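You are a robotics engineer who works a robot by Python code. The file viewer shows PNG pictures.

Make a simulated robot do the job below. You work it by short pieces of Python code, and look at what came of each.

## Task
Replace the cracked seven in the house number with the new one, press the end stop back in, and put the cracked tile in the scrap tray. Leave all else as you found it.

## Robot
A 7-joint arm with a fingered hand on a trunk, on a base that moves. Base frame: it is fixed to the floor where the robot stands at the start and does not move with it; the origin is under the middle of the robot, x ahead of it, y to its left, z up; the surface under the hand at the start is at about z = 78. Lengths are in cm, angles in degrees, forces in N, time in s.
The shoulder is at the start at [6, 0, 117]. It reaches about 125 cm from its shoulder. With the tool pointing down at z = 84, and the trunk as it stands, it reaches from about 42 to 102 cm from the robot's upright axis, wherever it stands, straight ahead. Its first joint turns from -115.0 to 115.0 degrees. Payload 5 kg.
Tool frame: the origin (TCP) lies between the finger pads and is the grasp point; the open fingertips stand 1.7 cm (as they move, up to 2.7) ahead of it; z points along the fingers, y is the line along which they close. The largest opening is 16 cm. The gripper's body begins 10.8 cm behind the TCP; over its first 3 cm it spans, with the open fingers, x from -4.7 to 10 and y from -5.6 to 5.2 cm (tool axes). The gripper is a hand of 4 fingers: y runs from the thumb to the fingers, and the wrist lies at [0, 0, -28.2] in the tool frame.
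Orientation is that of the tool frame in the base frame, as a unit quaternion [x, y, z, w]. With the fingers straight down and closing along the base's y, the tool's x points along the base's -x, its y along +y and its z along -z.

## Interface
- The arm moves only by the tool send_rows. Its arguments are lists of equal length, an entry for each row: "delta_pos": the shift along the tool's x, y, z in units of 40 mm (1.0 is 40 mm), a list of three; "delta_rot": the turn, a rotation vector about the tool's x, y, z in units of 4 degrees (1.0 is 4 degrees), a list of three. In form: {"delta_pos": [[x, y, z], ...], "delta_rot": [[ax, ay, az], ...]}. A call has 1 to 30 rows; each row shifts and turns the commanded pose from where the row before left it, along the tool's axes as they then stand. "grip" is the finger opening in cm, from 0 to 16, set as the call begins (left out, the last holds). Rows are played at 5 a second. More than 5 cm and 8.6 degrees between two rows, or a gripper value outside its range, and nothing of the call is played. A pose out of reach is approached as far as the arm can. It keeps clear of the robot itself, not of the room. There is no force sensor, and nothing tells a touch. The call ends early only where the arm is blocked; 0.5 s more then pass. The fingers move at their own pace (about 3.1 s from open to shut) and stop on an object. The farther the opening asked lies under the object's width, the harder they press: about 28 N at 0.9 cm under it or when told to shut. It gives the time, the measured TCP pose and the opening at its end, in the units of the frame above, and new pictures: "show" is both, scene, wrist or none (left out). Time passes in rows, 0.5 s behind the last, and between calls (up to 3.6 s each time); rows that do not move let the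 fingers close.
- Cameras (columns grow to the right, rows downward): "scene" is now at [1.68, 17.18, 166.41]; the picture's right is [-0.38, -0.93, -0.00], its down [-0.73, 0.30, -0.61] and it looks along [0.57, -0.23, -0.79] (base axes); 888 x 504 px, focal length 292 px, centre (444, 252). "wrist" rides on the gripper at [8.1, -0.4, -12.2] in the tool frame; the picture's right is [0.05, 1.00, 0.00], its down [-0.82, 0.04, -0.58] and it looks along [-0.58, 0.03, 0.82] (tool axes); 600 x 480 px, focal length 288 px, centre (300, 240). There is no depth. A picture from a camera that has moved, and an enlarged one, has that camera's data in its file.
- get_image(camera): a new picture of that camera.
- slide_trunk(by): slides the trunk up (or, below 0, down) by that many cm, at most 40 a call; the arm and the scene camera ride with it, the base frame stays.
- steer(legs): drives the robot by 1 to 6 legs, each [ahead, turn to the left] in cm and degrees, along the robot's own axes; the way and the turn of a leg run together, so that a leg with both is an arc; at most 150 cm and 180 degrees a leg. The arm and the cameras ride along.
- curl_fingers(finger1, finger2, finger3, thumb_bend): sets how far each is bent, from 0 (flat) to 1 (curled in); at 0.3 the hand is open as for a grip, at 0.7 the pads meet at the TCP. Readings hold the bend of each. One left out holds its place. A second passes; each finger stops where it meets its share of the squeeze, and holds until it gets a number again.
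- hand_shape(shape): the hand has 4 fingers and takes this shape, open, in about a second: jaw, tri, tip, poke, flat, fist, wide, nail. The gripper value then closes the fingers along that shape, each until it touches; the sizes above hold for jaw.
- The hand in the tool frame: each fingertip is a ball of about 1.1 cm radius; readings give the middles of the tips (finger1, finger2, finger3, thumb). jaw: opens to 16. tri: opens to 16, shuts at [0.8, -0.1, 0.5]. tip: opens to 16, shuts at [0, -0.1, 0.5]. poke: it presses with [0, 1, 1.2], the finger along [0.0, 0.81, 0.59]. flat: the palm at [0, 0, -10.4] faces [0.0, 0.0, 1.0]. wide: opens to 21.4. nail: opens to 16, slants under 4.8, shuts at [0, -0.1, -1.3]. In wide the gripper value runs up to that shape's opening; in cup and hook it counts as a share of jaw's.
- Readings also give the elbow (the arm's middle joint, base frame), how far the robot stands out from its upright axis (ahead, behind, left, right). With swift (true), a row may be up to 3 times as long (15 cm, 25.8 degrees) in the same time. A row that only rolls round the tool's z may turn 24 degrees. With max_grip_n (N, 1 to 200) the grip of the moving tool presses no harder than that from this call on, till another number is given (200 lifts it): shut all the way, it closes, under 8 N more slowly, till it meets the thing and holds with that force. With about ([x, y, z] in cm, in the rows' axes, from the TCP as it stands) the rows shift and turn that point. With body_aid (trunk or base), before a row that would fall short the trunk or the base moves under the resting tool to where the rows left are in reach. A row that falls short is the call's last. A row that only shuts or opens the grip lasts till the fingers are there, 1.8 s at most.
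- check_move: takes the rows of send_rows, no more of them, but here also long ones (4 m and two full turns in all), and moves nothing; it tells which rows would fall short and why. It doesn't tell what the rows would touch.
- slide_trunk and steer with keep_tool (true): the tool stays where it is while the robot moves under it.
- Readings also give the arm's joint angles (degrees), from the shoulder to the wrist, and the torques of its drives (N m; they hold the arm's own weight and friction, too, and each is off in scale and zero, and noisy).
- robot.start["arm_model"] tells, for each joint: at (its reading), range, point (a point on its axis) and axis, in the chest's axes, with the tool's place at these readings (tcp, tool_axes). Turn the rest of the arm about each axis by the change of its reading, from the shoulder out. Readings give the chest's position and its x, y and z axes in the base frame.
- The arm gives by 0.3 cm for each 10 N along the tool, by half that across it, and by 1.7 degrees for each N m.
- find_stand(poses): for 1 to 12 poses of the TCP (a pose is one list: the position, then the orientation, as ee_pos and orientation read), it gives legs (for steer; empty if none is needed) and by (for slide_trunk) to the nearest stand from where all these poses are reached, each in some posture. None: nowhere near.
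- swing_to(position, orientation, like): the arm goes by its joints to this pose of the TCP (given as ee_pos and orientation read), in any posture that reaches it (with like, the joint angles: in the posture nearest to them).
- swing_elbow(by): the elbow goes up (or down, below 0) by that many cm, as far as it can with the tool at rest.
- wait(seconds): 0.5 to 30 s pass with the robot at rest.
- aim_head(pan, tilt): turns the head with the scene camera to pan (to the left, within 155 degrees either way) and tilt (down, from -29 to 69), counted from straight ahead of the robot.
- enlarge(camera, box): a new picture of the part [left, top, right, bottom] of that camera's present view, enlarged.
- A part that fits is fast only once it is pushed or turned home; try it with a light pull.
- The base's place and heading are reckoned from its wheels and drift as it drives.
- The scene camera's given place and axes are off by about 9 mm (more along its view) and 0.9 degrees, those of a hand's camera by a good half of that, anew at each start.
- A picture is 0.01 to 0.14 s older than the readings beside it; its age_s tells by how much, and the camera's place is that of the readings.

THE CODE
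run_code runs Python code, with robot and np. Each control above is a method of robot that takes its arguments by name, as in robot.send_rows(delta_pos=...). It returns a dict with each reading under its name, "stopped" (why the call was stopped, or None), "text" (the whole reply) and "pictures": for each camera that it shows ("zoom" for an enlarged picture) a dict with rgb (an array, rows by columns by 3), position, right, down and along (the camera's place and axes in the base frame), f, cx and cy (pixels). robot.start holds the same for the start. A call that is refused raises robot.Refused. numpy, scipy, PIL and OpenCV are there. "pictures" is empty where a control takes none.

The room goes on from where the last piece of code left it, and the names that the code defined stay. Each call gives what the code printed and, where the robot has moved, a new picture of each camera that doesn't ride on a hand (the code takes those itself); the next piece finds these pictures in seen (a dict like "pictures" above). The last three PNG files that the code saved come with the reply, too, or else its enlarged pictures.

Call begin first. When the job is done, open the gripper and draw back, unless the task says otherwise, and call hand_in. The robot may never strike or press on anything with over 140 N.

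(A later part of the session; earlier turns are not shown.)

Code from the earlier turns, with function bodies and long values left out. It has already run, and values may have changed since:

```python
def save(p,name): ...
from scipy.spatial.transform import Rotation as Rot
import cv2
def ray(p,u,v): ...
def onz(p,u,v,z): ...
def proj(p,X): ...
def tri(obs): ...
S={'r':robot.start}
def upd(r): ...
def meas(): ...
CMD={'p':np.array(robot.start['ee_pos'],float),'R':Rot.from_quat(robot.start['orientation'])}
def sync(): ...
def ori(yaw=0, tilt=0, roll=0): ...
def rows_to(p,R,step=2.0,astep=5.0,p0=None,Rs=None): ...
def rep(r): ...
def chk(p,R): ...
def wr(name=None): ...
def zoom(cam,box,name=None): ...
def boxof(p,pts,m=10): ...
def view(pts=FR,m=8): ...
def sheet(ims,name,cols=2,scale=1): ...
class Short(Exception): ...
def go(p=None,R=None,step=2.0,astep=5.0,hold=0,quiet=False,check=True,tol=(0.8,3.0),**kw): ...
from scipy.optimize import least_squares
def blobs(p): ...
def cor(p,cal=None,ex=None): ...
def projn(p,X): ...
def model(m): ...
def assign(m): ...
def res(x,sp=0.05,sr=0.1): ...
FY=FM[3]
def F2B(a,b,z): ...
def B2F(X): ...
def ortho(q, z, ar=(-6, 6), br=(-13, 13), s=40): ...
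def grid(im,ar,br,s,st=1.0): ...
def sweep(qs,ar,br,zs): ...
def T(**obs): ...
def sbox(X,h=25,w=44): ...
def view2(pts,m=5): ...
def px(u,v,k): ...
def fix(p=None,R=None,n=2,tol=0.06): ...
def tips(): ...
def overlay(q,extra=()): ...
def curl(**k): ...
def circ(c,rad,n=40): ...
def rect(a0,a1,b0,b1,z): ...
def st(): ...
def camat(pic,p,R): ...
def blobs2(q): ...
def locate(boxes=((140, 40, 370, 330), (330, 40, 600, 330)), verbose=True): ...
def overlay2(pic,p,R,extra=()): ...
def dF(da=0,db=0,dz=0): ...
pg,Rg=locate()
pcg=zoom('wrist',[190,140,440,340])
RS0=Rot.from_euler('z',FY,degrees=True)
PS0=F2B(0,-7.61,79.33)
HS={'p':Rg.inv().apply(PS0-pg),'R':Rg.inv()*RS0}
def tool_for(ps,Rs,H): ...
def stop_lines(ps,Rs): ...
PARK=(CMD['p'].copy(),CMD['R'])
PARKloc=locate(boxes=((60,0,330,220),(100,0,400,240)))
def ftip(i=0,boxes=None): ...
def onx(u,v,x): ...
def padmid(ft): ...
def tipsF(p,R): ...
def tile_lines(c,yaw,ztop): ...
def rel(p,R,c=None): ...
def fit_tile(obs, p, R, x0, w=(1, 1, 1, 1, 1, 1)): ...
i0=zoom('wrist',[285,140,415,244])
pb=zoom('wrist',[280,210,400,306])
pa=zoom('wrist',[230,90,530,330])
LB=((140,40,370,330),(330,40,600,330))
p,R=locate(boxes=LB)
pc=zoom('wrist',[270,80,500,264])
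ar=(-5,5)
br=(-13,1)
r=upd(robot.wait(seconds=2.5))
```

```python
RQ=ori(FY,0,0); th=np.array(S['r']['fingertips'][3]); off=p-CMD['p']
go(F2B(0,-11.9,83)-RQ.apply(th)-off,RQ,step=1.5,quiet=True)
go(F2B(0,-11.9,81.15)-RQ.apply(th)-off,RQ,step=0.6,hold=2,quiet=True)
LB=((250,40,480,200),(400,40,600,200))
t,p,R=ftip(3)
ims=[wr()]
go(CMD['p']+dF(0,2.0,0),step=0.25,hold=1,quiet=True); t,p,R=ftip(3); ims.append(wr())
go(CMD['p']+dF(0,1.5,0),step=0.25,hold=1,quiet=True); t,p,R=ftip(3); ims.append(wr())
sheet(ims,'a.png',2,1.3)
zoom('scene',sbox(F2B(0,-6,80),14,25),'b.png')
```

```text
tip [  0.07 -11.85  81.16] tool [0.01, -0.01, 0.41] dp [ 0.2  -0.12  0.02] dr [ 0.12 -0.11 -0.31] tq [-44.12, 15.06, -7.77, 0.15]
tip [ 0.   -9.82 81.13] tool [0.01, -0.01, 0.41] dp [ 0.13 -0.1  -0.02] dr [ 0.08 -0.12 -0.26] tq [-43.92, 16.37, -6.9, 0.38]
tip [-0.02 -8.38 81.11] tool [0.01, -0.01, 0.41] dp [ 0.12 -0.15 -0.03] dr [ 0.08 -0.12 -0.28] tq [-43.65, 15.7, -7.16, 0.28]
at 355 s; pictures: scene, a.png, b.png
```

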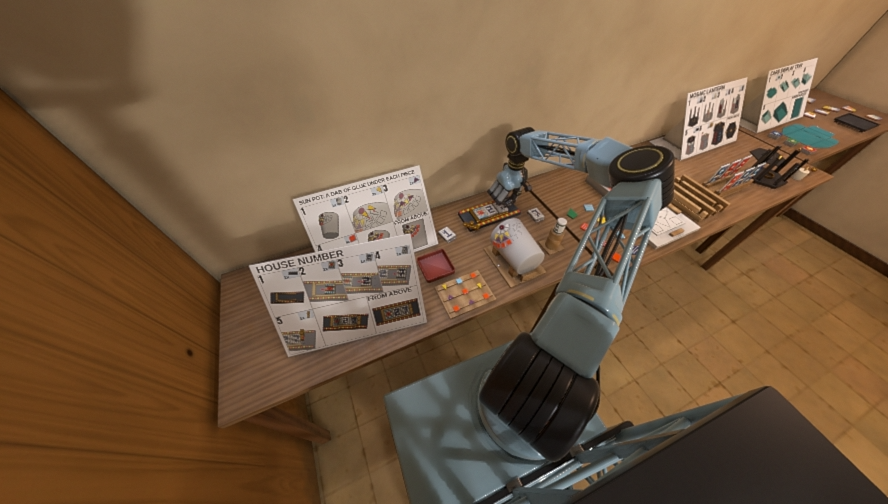

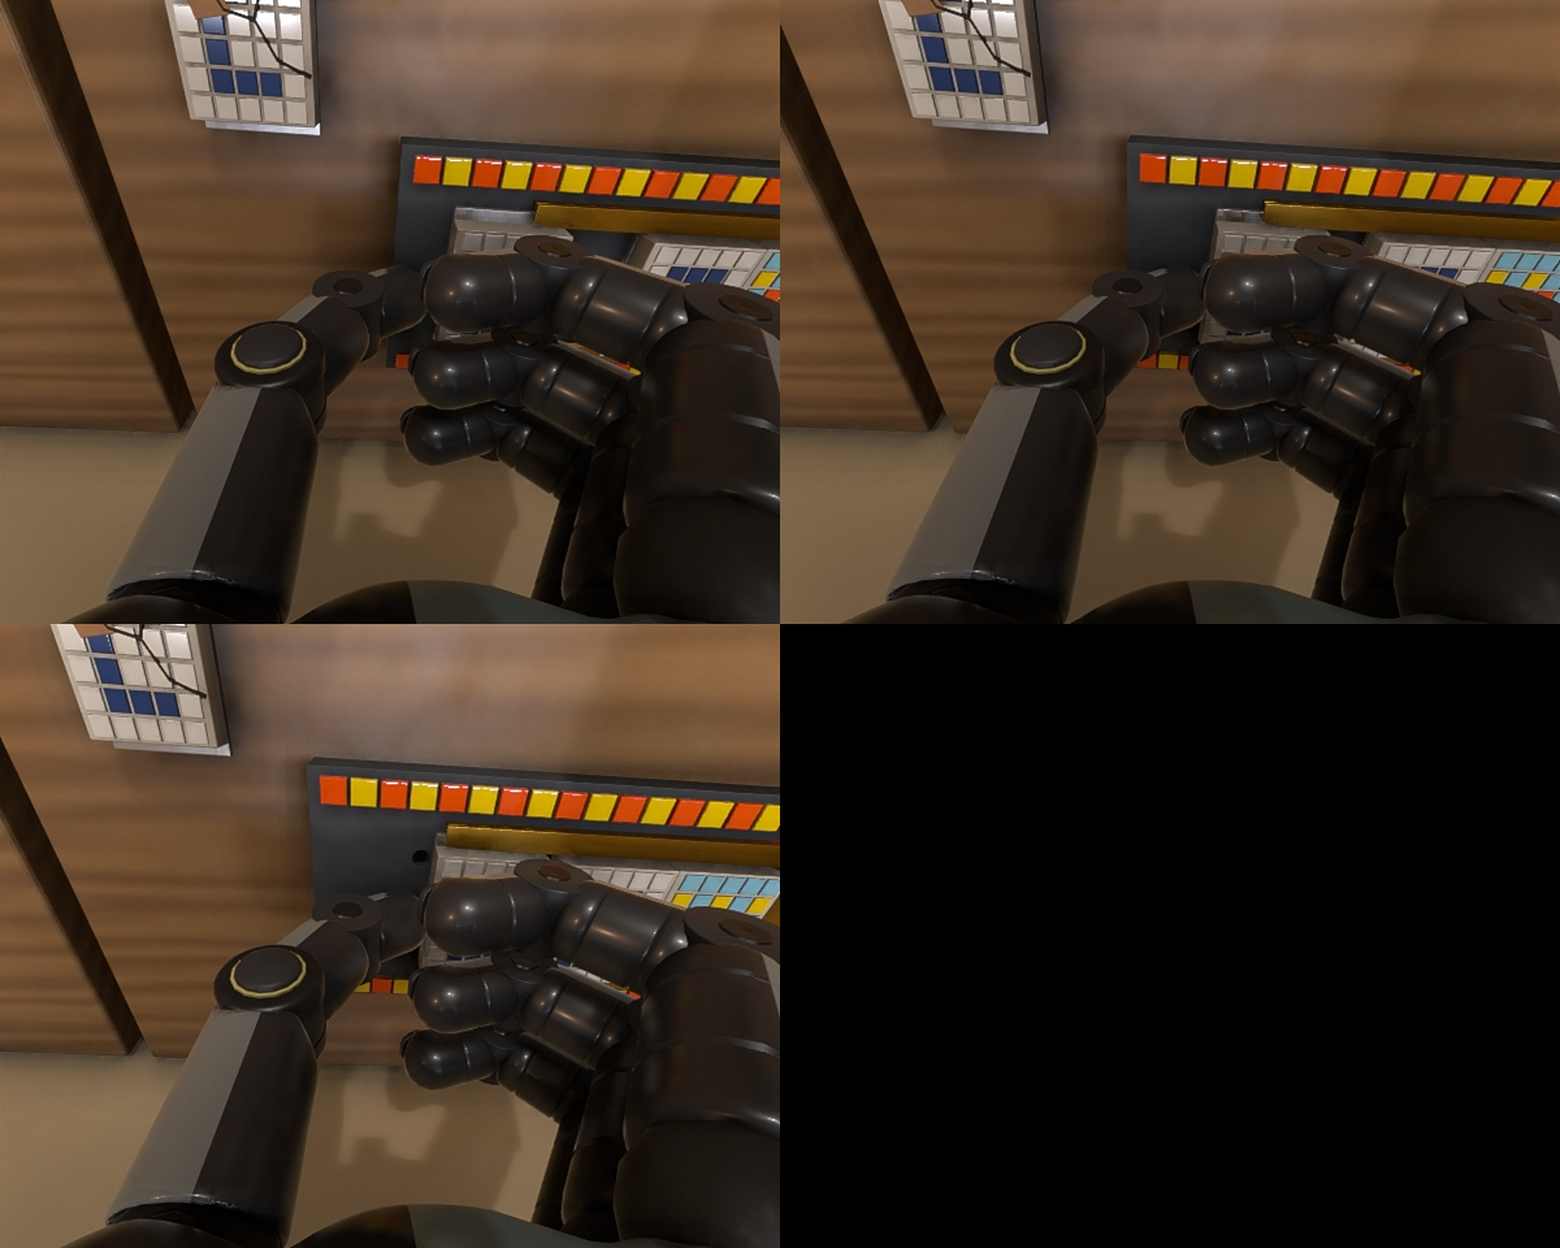

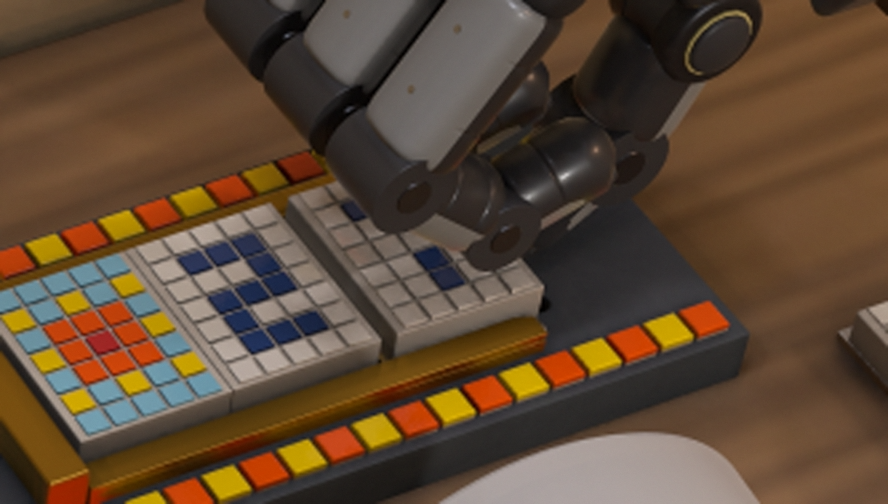

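```python
for db in (0.35,0.2,0.15):
    go(CMD['p']+dF(0,db,0),step=0.15,hold=1,quiet=True); t,p,R=ftip(3)
go(CMD['p']+dF(0,-1.0,0),step=0.4,quiet=True); go(CMD['p']+[0,0,3],step=1,quiet=True)
go(F2B(0,-6,90),step=1.5,quiet=True)
r=upd(robot.hand_shape(shape='nail')); r=upd(robot.wait(seconds=2.5))
LB=((140,40,370,330),(330,40,600,330))
p,R=locate(boxes=LB); pc=zoom('wrist',[240,70,520,294]); ar=(-5,5);br=(-10,9)
sheet([pc,grid(ortho(camat(pc,p,R),80.78,ar,br,48),ar,br,48)],'a.png',1,1.5)
```

```text
tip [-0.03 -8.02 81.09] tool [0.01, -0.01, 0.41] dp [ 0.1  -0.15 -0.05] dr [ 0.08 -0.12 -0.28] tq [-45.27, 14.51, -6.22, 0.36]
tip [-0.02 -7.87 81.08] tool [0.01, -0.01, 0.41] dp [ 0.11 -0.2  -0.06] dr [ 0.11 -0.11 -0.27] tq [-41.42, 15.39, -8.03, 0.35]
tip [ 0.02 -7.67 80.94] tool [-0.04, 0.01, 0.55] dp [ 0.1  -0.17 -0.07] dr [ 0.07 -0.12 -0.28] tq [-42.96, 15.38, -6.09, 0.63]
locate n [29, 36] rms 0.31 vs meas [-0.01 -0.22 -0.05 -0.01  0.1   0.05] vs cmd [0.22 0.03 0.03] [-0.24  0.09 -0.1 ] F [ 0.22 -5.98 90.03]
at 364 s; pictures: scene, a.png
```

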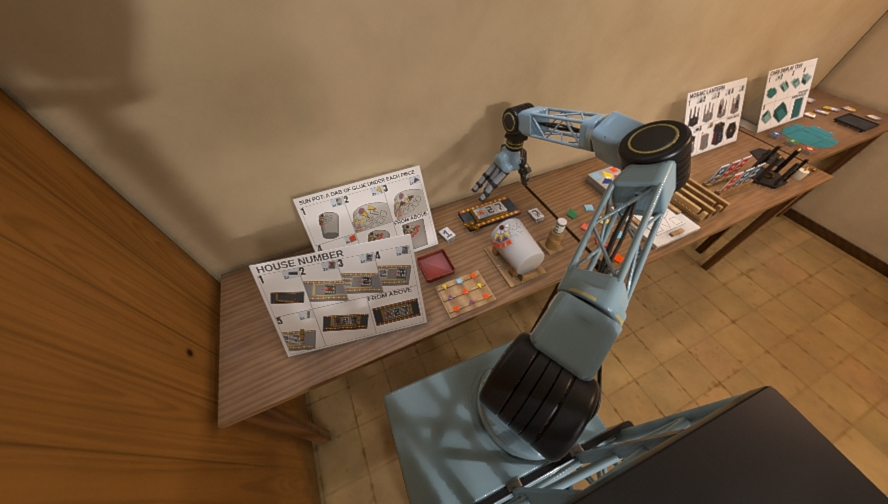

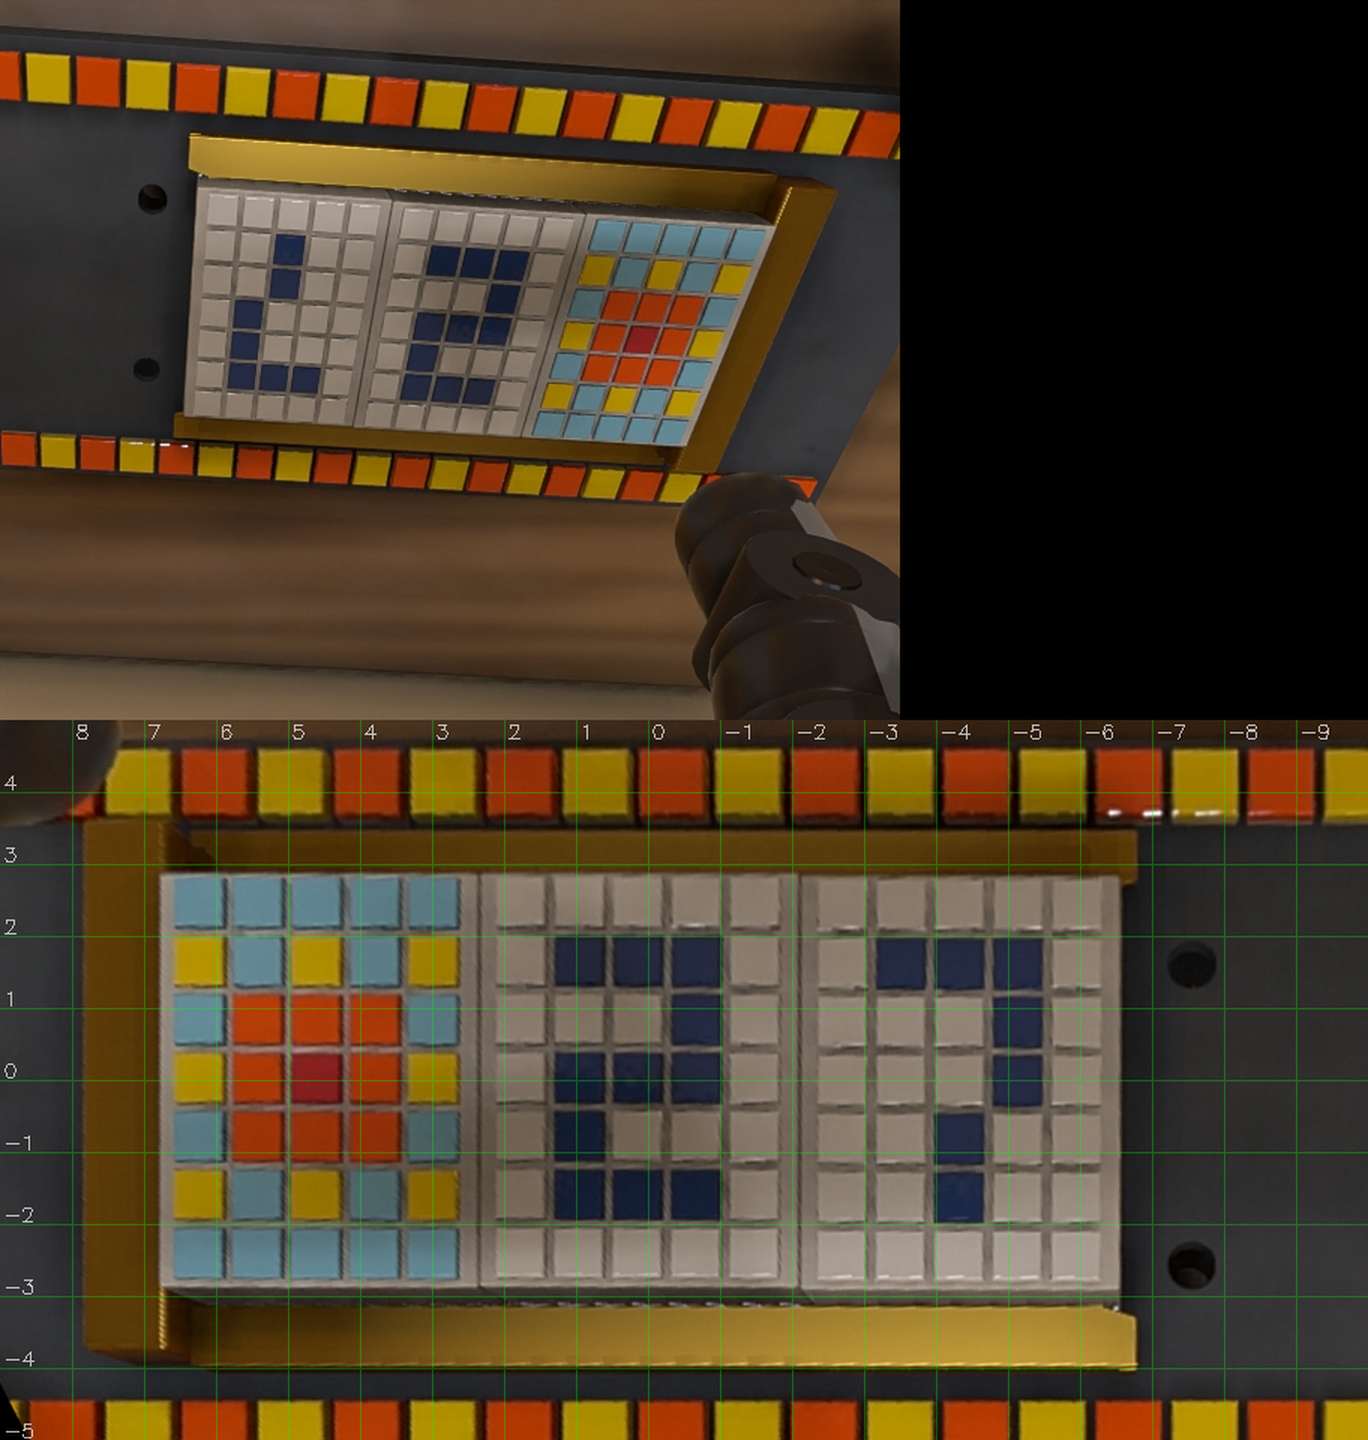

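```python
go(grip=3.0,hold=14,quiet=True); print(S['r']['fingertips'])
pP,RP_=PARK
go(pP+[0,0,8],RP_,step=2,astep=5,quiet=True)
go(pP+[0,0,2.6],RP_,step=1,hold=2,quiet=True)
LP=((60,0,330,220),(100,0,400,240))
p,R=locate(boxes=LP); print('park offset was',PARKloc[0]-pP)
pc=zoom('wrist',[220,120,400,264])
psP=PARKloc[0]+PARKloc[1].apply(HS['p']); RsP=PARKloc[1]*HS['R']
sheet([overlay2(pc,p,R,stop_lines(psP,RsP)),pc],'a.png',2,1.5)
```

```text
[[3.03, 12.38, -1.34], [0.02, 2.45, -1.21], [-2.98, 12.24, -1.36], [-0.01, -2.8, -1.33]]
locate n [10, 10] rms 0.89 vs meas [-0.05  0.12 -0.13 -0.04  0.25  0.08] vs cmd [ 0.26  0.14 -0.17] [-0.01  0.41 -0.09] F [-4.46 11.41 83.41]
park offset was [-0.06  0.09  0.02]
at 374 s; pictures: scene, a.png
```

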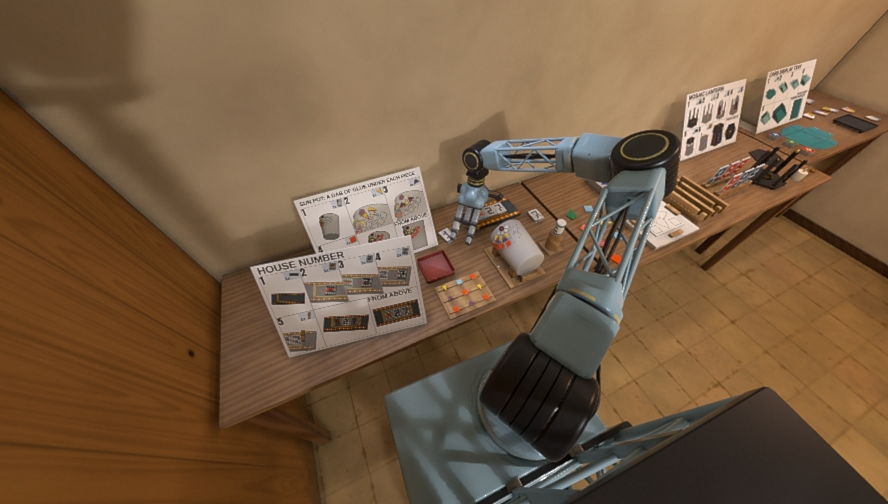

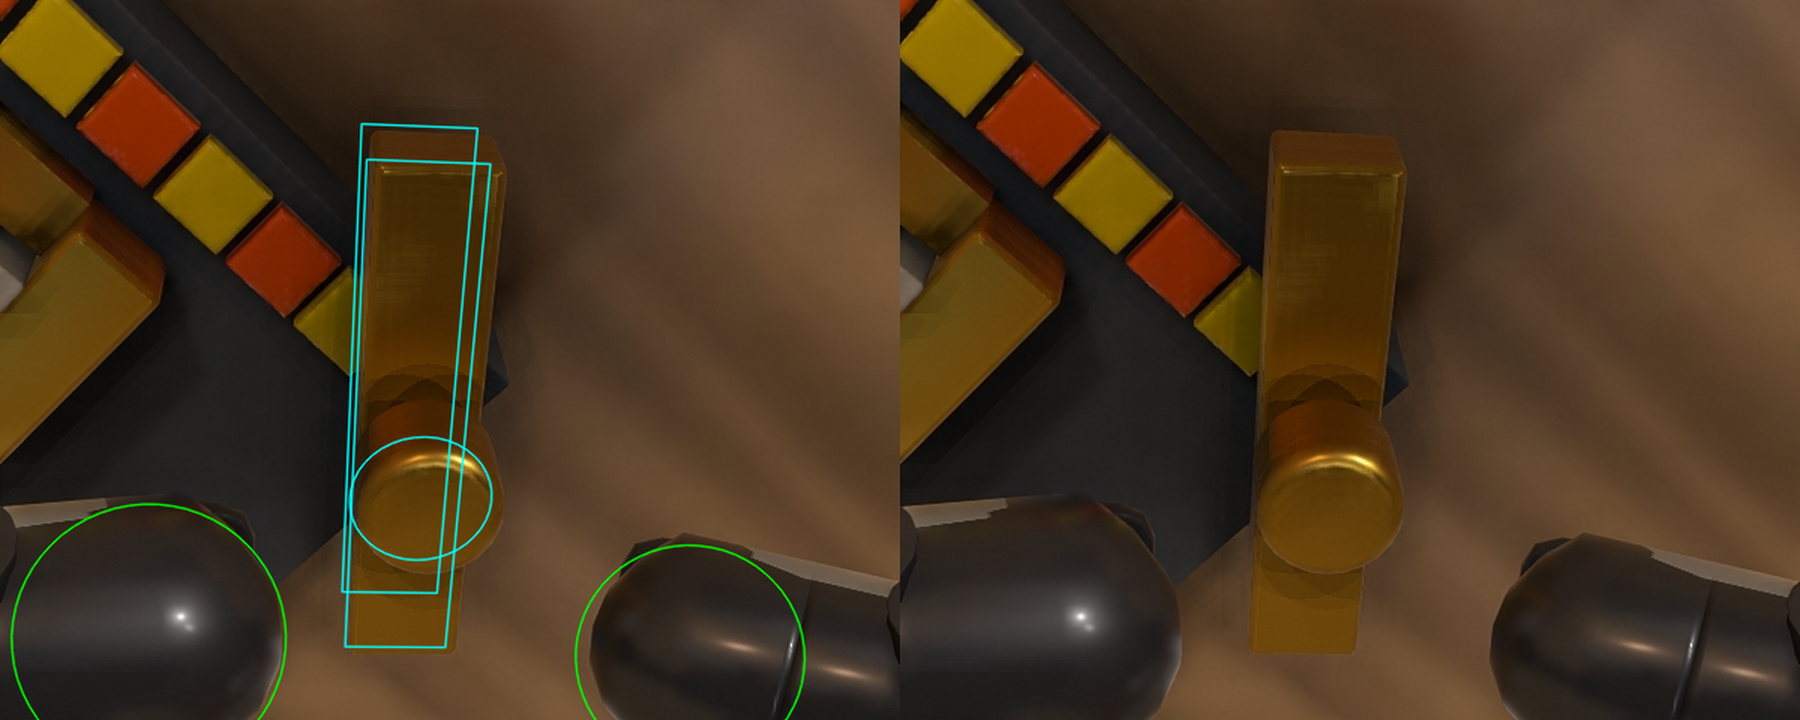

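```python
d=PARKloc[0]-p
go(CMD['p']+[d[0],d[1],0],hold=1,quiet=True); go(CMD['p']+[0,0,d[2]+0.3],step=0.6,hold=2,quiet=True)
p,R=locate(boxes=LP); d=PARKloc[0]-p; print(d)
go(CMD['p']+d+[0,0,-0.05],hold=2,quiet=True); p,R=locate(boxes=LP); print(PARKloc[0]-p,S['r']['fingertips'],S['r']['joint torques'])
pc=zoom('wrist',[180,110,430,310])
sheet([pc],'a.png',1,1.3)
```

```text
locate n [9, 8] rms 0.65 vs meas [-0.09  0.04 -0.07  0.02  0.    0.16] vs cmd [ 0.18  0.14 -0.13] [ 0.01  0.26 -0.  ] F [-4.87 11.37 81.33]
[ 0.08  0.   -0.34]
locate n [9, 8] rms 0.7 vs meas [0.08 0.2  0.01 0.02 0.   0.16] vs cmd [ 0.12  0.11 -0.12] [ 0.01  0.26 -0.01] F [-4.84 11.34 80.96]
[0.06 0.03 0.04] [[3.03, 12.38, -1.34], [0.02, 2.45, -1.21], [-2.98, 12.24, -1.36], [-0.01, -2.8, -1.33]] [-1.96, -36.69, 16.3, -6.22, 0.27, 0.21, -0.07]
at 376 s; pictures: scene, a.png
```

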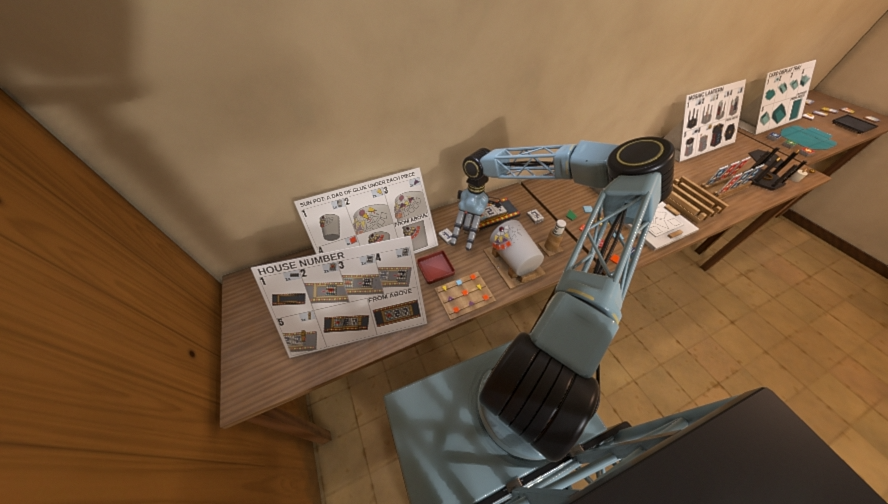

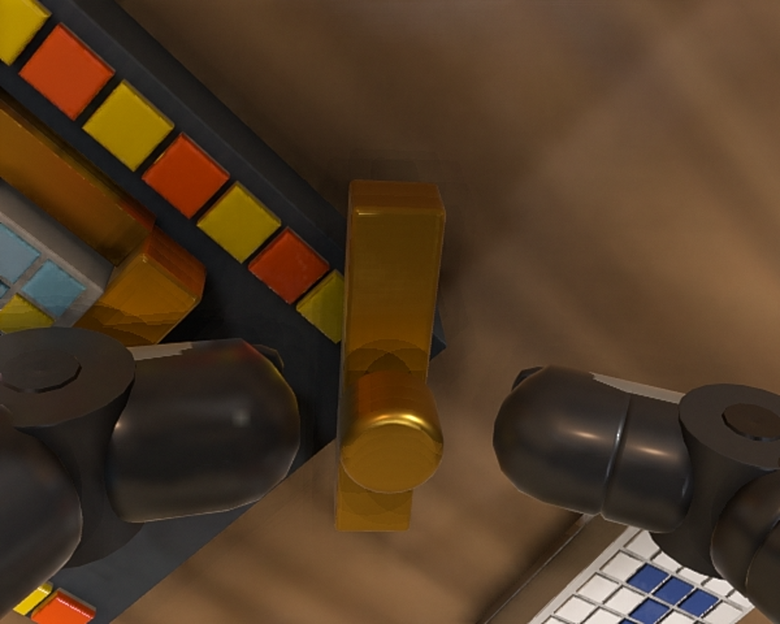

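```python
go(CMD['p']+CMD['R'].apply([-0.06,0,0]),hold=1,quiet=True)
ims=[]
go(grip=2.0,hold=4,quiet=True,max_grip_n=28); print(S['r']['fingertips'])
go(grip=0,hold=8,quiet=True); print(S['r']['opening'],S['r']['fingertips']); ims.append(zoom('wrist',[180,110,430,310]))
curl(finger1=0.0,finger3=0.0); r=upd(robot.wait(seconds=1.5)); print(r['fingertips'],r['bend']); ims.append(zoom('wrist',[180,110,430,310]))
sheet(ims,'a.png',2,1.3)
```

```text
[[3.0, 12.52, -1.51], [0.05, 1.98, -1.28], [-3.01, 12.45, -1.51], [-0.02, -2.33, -1.42]]
0.95 [[2.99, 10.21, 0.18], [0.0, 1.43, -1.31], [-3.02, 9.7, 0.54], [0.0, -1.68, -1.48]]
11.35 [0.16, 0.73, 0.0, 0.58] [[2.98, 10.71, -0.08], [0.0, 1.43, -1.31], [-3.06, 12.65, -1.55], [0.0, -1.68, -1.48]]
[[2.98, 10.74, -0.24], [0.0, 1.43, -1.31], [-3.06, 12.65, -1.55], [0.0, -1.68, -1.48]] [0.14, 0.73, 0.0, 0.58]
at 384 s; pictures: scene, a.png
```

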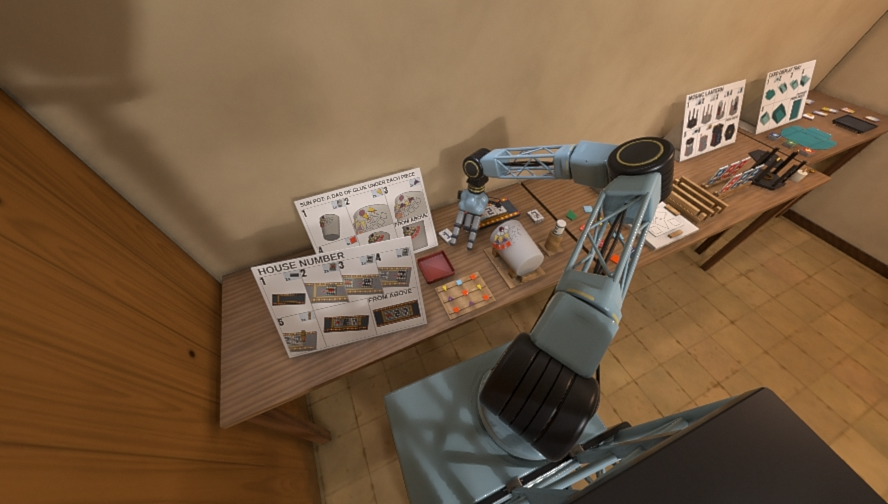

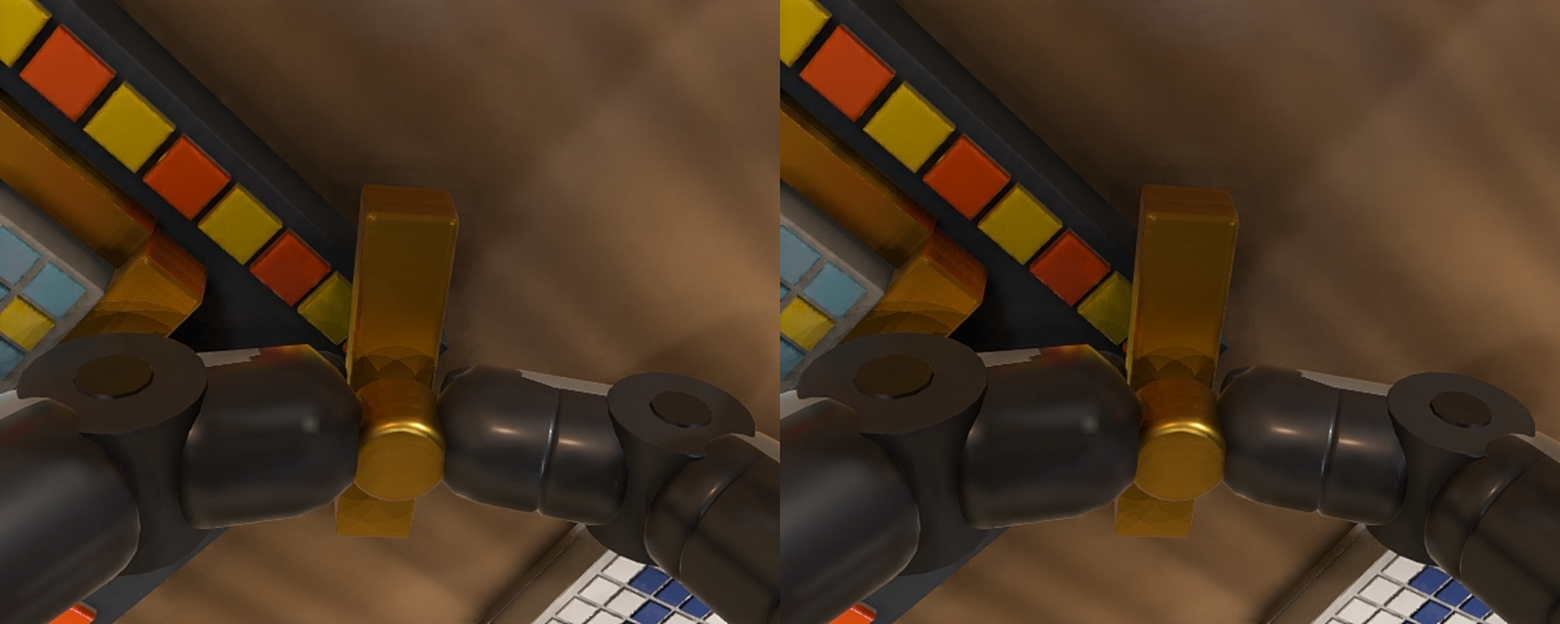

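```python
curl(finger1=0.0); r=upd(robot.wait(seconds=1)); print(r['fingertips'],r['bend'])
ims=[]
go(CMD['p']+[0,0,1.5],step=0.25,hold=1,quiet=True); print(S['r']['fingertips']); ims.append(zoom('wrist',[180,110,430,310]))
go(CMD['p']+[0,0,4],step=0.8,hold=1,quiet=True); print(S['r']['fingertips']); ims.append(zoom('wrist',[180,110,430,310]))
sheet(ims,'a.png',2,1.3)
```

```text
12.22 [0.07, 0.73, 0.0, 0.58] [[3.01, 11.72, -0.81], [0.0, 1.43, -1.31], [-3.06, 12.65, -1.55], [0.0, -1.68, -1.48]]
[[2.9, 11.49, -0.7], [0.0, 1.43, -1.31], [-3.06, 12.65, -1.55], [0.0, -1.68, -1.48]] [0.08, 0.73, 0.0, 0.58]
[[2.9, 11.49, -0.7], [0.0, 1.43, -1.31], [-3.06, 12.65, -1.55], [0.0, -1.68, -1.48]]
[[2.9, 11.49, -0.7], [0.0, 1.43, -1.31], [-3.06, 12.65, -1.55], [0.0, -1.68, -1.48]]
at 388 s; pictures: scene, a.png
```

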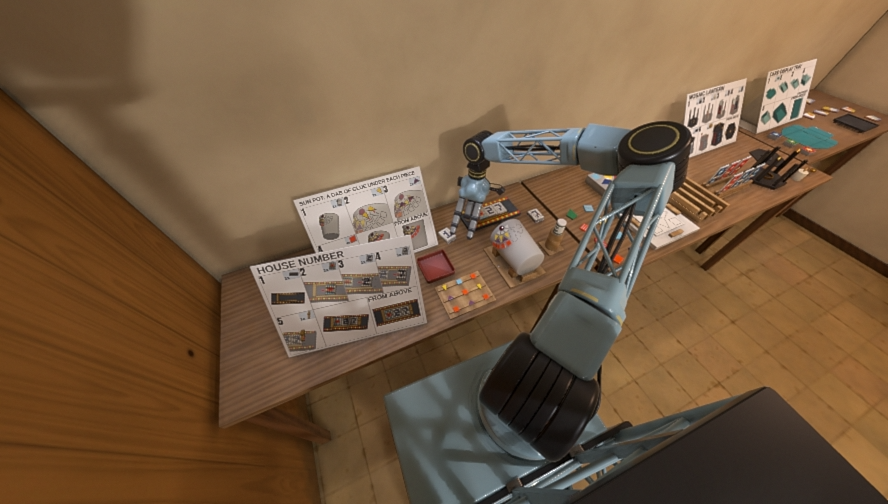

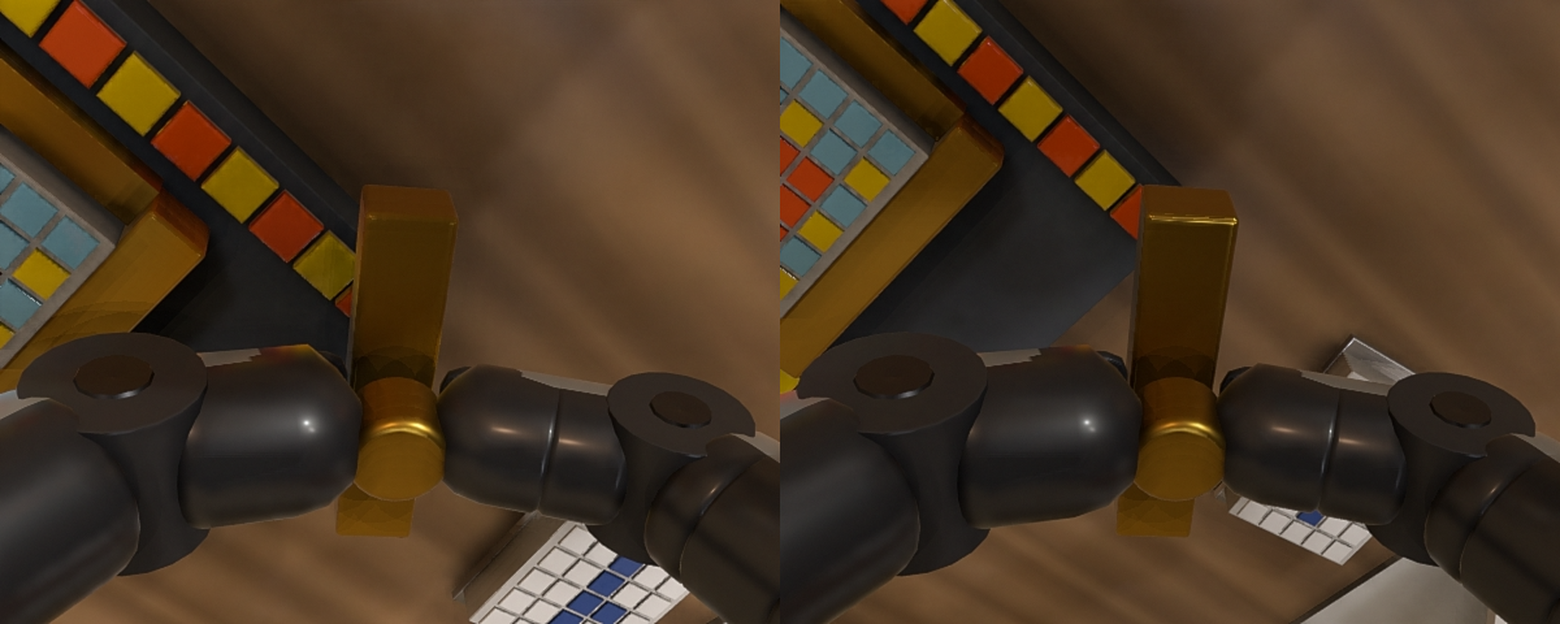

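```python
pS,RS=tool_for(PS0,RS0,HS)
go(pS+[0,0,6],RS,step=1.5,astep=3,quiet=True)
go(pS+[0,0,2.5],RS,step=0.8,hold=2,quiet=True)
LB=((140,40,370,330),(330,40,600,330))
p,R=locate(boxes=LB); print(S['r']['fingertips'])
sa=zoom('wrist',[255,150,355,230]); sb=zoom('wrist',[255,215,355,295])
def crop_old(pc_,box):
    # resample an older zoom into the same box
    q0=camat(pc_,np.zeros(3),Rot.identity()); f=600/(box[2]-box[0]); k=pc_['f']/(288*f)
    w=wr(); f=600/(box[2]-box[0]); cx=(w['cx']-box[0])*f; cy=(w['cy']-box[1])*f; k=pc_['f']/(w['f']*f)
    u,v=np.meshgrid(np.arange(600)+.5,np.arange(480)+.5)
    im=cv2.remap(pc_['rgb'],((u-cx)*k+pc_['cx']-.5).astype(np.float32),((v-cy)*k+pc_['cy']-.5).astype(np.float32),cv2.INTER_CUBIC)
    return dict(pc_,rgb=im,f=w['f']*f,cx=cx,cy=cy)
oa=crop_old(pcg,[255,150,355,230]); ob=crop_old(pcg,[255,215,355,295])
def br_(p_): return np.clip((p_['rgb']/255.)**0.65*255,0,255).astype(np.uint8)
sheet([br_(sa),br_(sb),br_(oa),br_(ob)],'a.png',2,1.5)
print(sa['f'],sa['cx'],sa['cy'],oa['f'],oa['cx'],oa['cy'])
```

```text
locate n [10, 21] rms 0.7 vs meas [-0.07 -0.1  -0.1   0.04 -0.05 -0.05] vs cmd [ 0.22 -0.13  0.02] [-0.41 -0.21 -0.01] F [ 0.27 -7.44 83.37]
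[[2.9, 11.49, -0.7], [0.0, 1.43, -1.31], [-3.06, 12.65, -1.55], [0.0, -1.68, -1.48]]
1728.7 270.0 540.0 1728.6000000000001 270.0 540.0
at 394 s; pictures: scene, a.png
```

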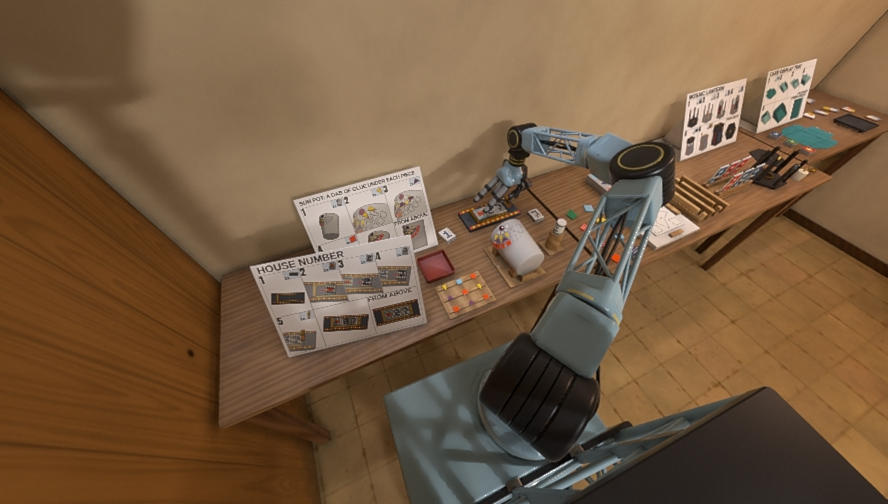

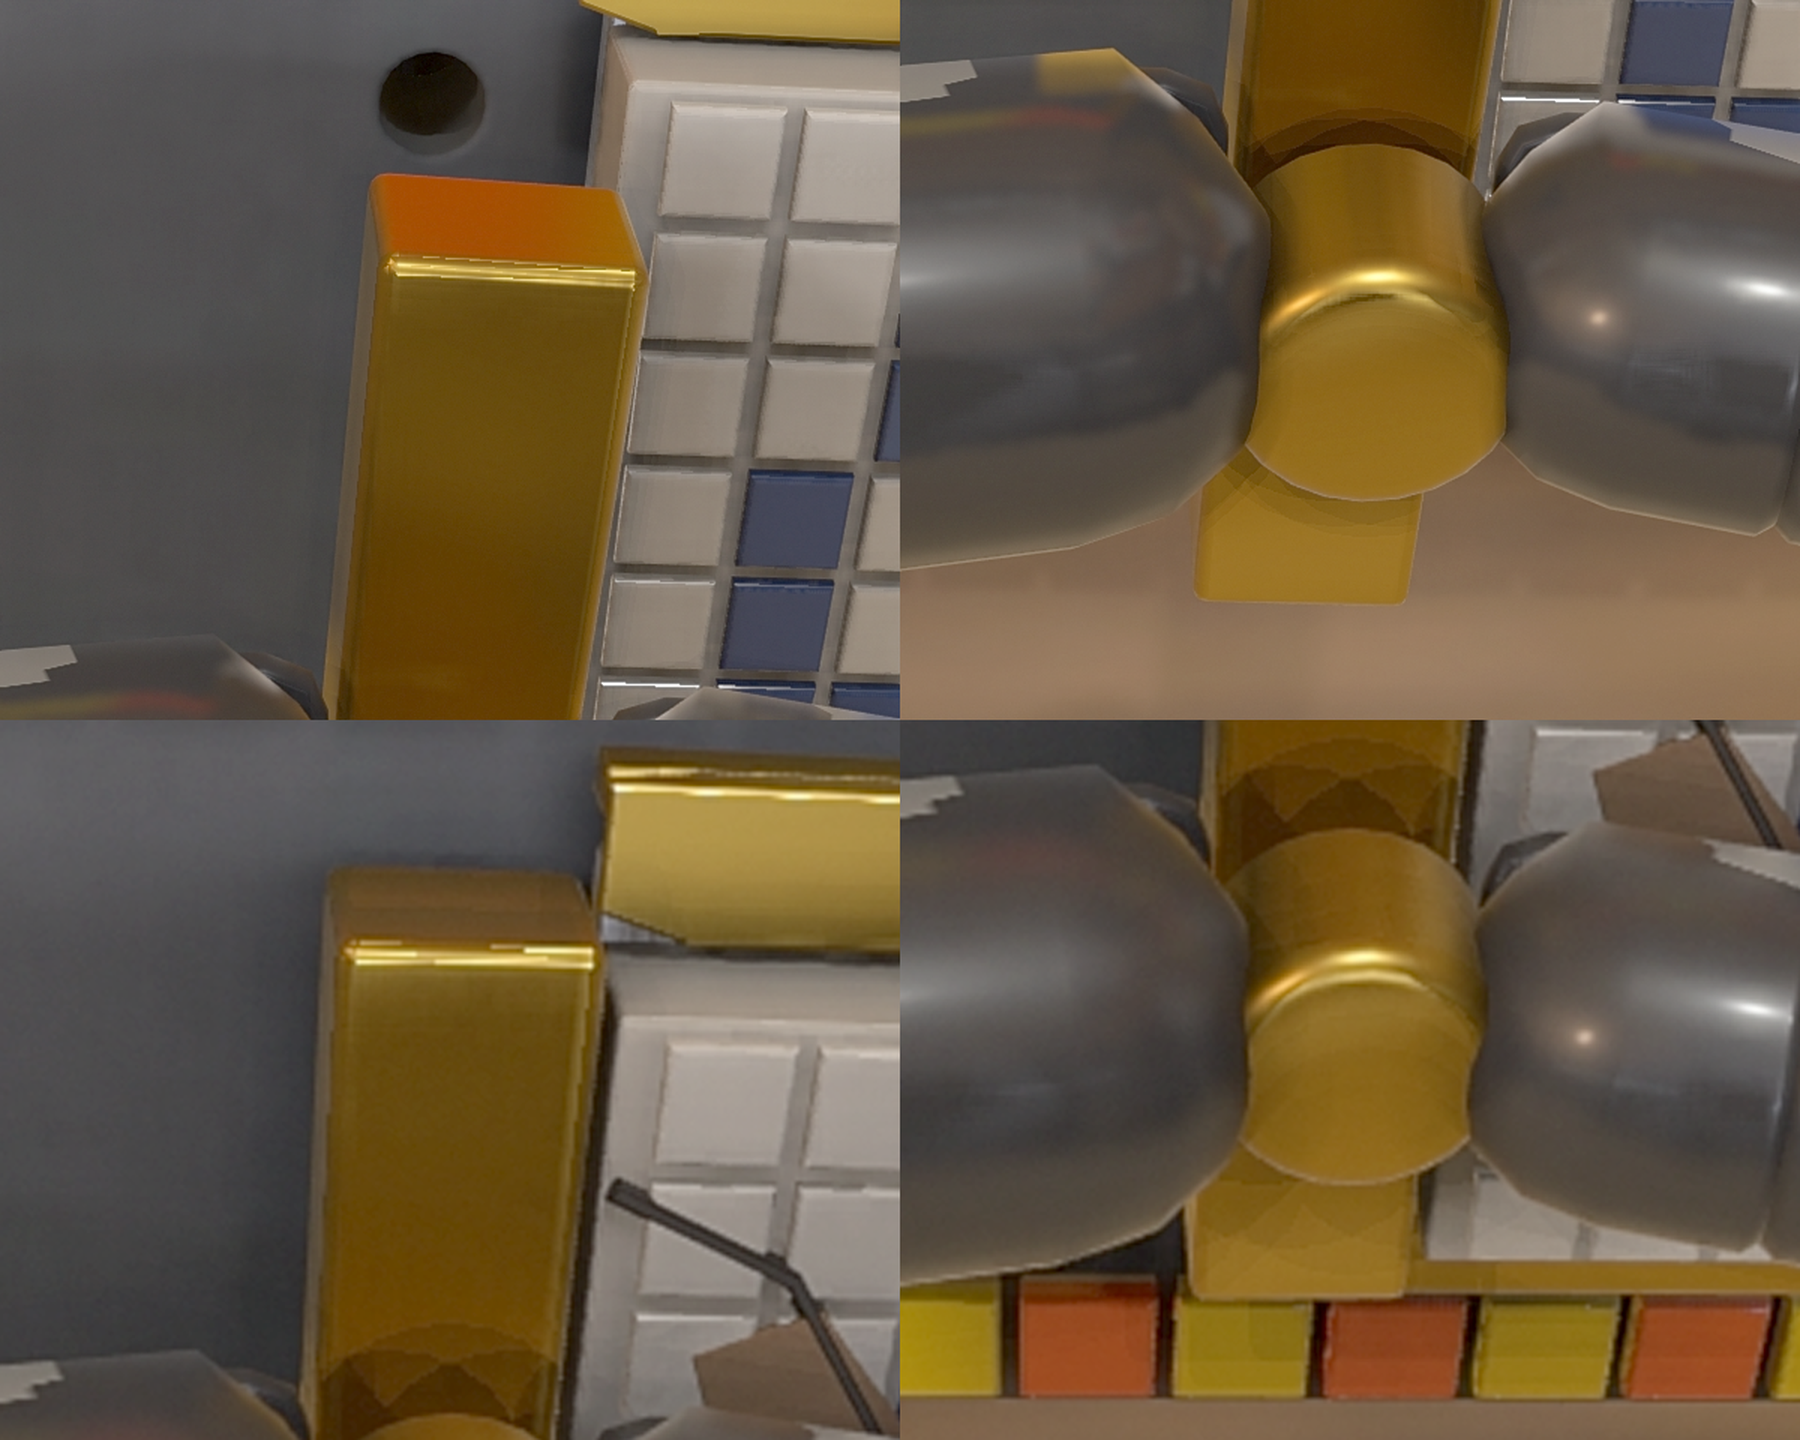

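```python
qoa=camat(oa,pg,Rg); qob=camat(ob,pg,Rg)
old=[(qoa,329,148,0.05),(qoa,578,157,0.05),(qoa,348,234,1.25),(qoa,596,245,1.25),(qob,290,577,1.25),(qob,507,579,1.25),(qob,454,464,2.87),(qob,448,109,1.75)]
new=[(sa,372,174),(sa,617,188),(sa,390,266),(sa,636,286),(sb,295,600),(sb,508,605),(sb,472,500),(sb,468,144)]
for dz in (0,0.1,0.2):
    print(dz,[B2F(onz(q_,u/1.5,v/1.5,79.33+h+dz))-[0,-7.61,79.33+dz] for q_,u,v,h in old])
print('hole now',B2F(onz(camat(sa,p,R),432/1.5,103/1.5,79.33)))
```

```text
0 [array([-3.1 , -0.61,  0.05]), array([-3.1 ,  0.78,  0.05]), array([-3.09, -0.56,  1.25]), array([-3.08,  0.75,  1.25]), array([ 3.39, -0.63,  1.25]), array([3.4 , 0.81, 1.25]), array([1.04, 0.17, 2.87]), array([-0.6 ,  0.1 ,  1.75])]
0.1 [array([-3.14, -0.62,  0.05]), array([-3.14,  0.77,  0.05]), array([-3.13, -0.56,  1.25]), array([-3.12,  0.73,  1.25]), array([ 3.3 , -0.64,  1.25]), array([3.31, 0.8 , 1.25]), array([0.96, 0.16, 2.87]), array([-0.66,  0.09,  1.75])]
0.2 [array([-3.18, -0.62,  0.05]), array([-3.18,  0.75,  0.05]), array([-3.18, -0.57,  1.25]), array([-3.16,  0.71,  1.25]), array([ 3.21, -0.64,  1.25]), array([3.22, 0.78, 1.25]), array([0.87, 0.14, 2.87]), array([-0.73,  0.08,  1.75])]
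hole now [-2.24 -7.6  79.33]
at 394 s; pictures: none, as the robot has not moved
```

```python
SM=np.array([B2F(onz(q_,u/1.5,v/1.5,79.53+h))-[0.02,-7.61+0.07,79.53] for q_,u,v,h in old])
def fit_stop(new,p,R,x0):
    def f(x):
        Rs=RS0*Rot.from_rotvec(np.radians(x[3:])); c=F2B(*x[:3])
        return np.concatenate([projn(camat(pc_,p,R),Rs.apply(m)+c)[0]-[u/1.5,v/1.5] for (pc_,u,v),m in zip(new,SM)])
    s=least_squares(f,x0); print(s.x,s.fun.round(1),np.sqrt(np.diag(np.linalg.inv(s.jac.T@s.jac)))*1.2)
    return F2B(*s.x[:3]),RS0*Rot.from_rotvec(np.radians(s.x[3:]))
ps,Rs=fit_stop(new,p,R,[0,-7.6,82,0,0,0])
HS2={'p':R.inv().apply(ps-p),'R':R.inv()*Rs}
print([B2F(ps+Rs.apply([a_,0,-1.0])) for a_ in (-2.22,2.22)])
pS2,RS2=tool_for(F2B(-0.02,-7.61,79.5),RS0,HS2); print(B2F(pS2),np.degrees((RS2*R.inv()).as_rotvec()),np.degrees((RS2*ori(FY).inv()).as_rotvec()))
```

```text
[ 0.32 -7.57 82.22 -0.23  0.6  -1.67] [-2.7  0.2  0.7  1.6 -0.7  0.3  1.3 -1.1 -1.4 -0.9  1.4  0.4 -1.9 -0.1
  3.2 -0.5] [0.02 0.01 0.02 0.26 0.2  0.09]
[array([-1.91, -7.51, 81.24]), array([ 2.53, -7.64, 81.2 ])]
[-0.09 -7.48 80.65] [ 0.26 -0.59  1.67] [ 3.5  -0.53  1.61]
at 394 s; pictures: none, as the robot has not moved
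```

```python
offp=p-CMD['p']; offR=R*CMD['R'].inv()
pS2=pS2+dF(-0.02,0,0)
go(pS2+[0,0,2.0]-offp,offR.inv()*RS2,step=0.4,astep=1,hold=2,quiet=True)
def servo(pt_,Rt_,n=2):
    for i in range(n):
        p,R=locate(boxes=LB,verbose=False); d=pt_-p; dR=Rt_*R.inv()
        print('err',-d,np.degrees(dR.as_rotvec()))
        if np.linalg.norm(d)<0.04 and np.degrees(dR.magnitude())<0.15: return p,R
        go(CMD['p']+d,dR*CMD['R'],step=0.3,hold=2,quiet=True)
    p,R=locate(boxes=LB,verbose=False); print('err',p-pt_); return p,R
p,R=servo(pS2+[0,0,1.25],RS2)
sa2=zoom('wrist',[255,150,355,230]); sb2=zoom('wrist',[255,215,355,295])
sheet([br_(sa2),br_(sb2)],'a.png',2,1.5)
zoom('scene',sbox(F2B(0,-7.6,81),11,19),'b.png')
```

```text
err [-0.03  0.05  0.64] [-0.24 -0.47  0.19]
err [0.05 0.02 0.05] [-0.08  0.09  0.24]
err [-0.02  0.02 -0.02]
at 397 s; pictures: scene, a.png, b.png
```

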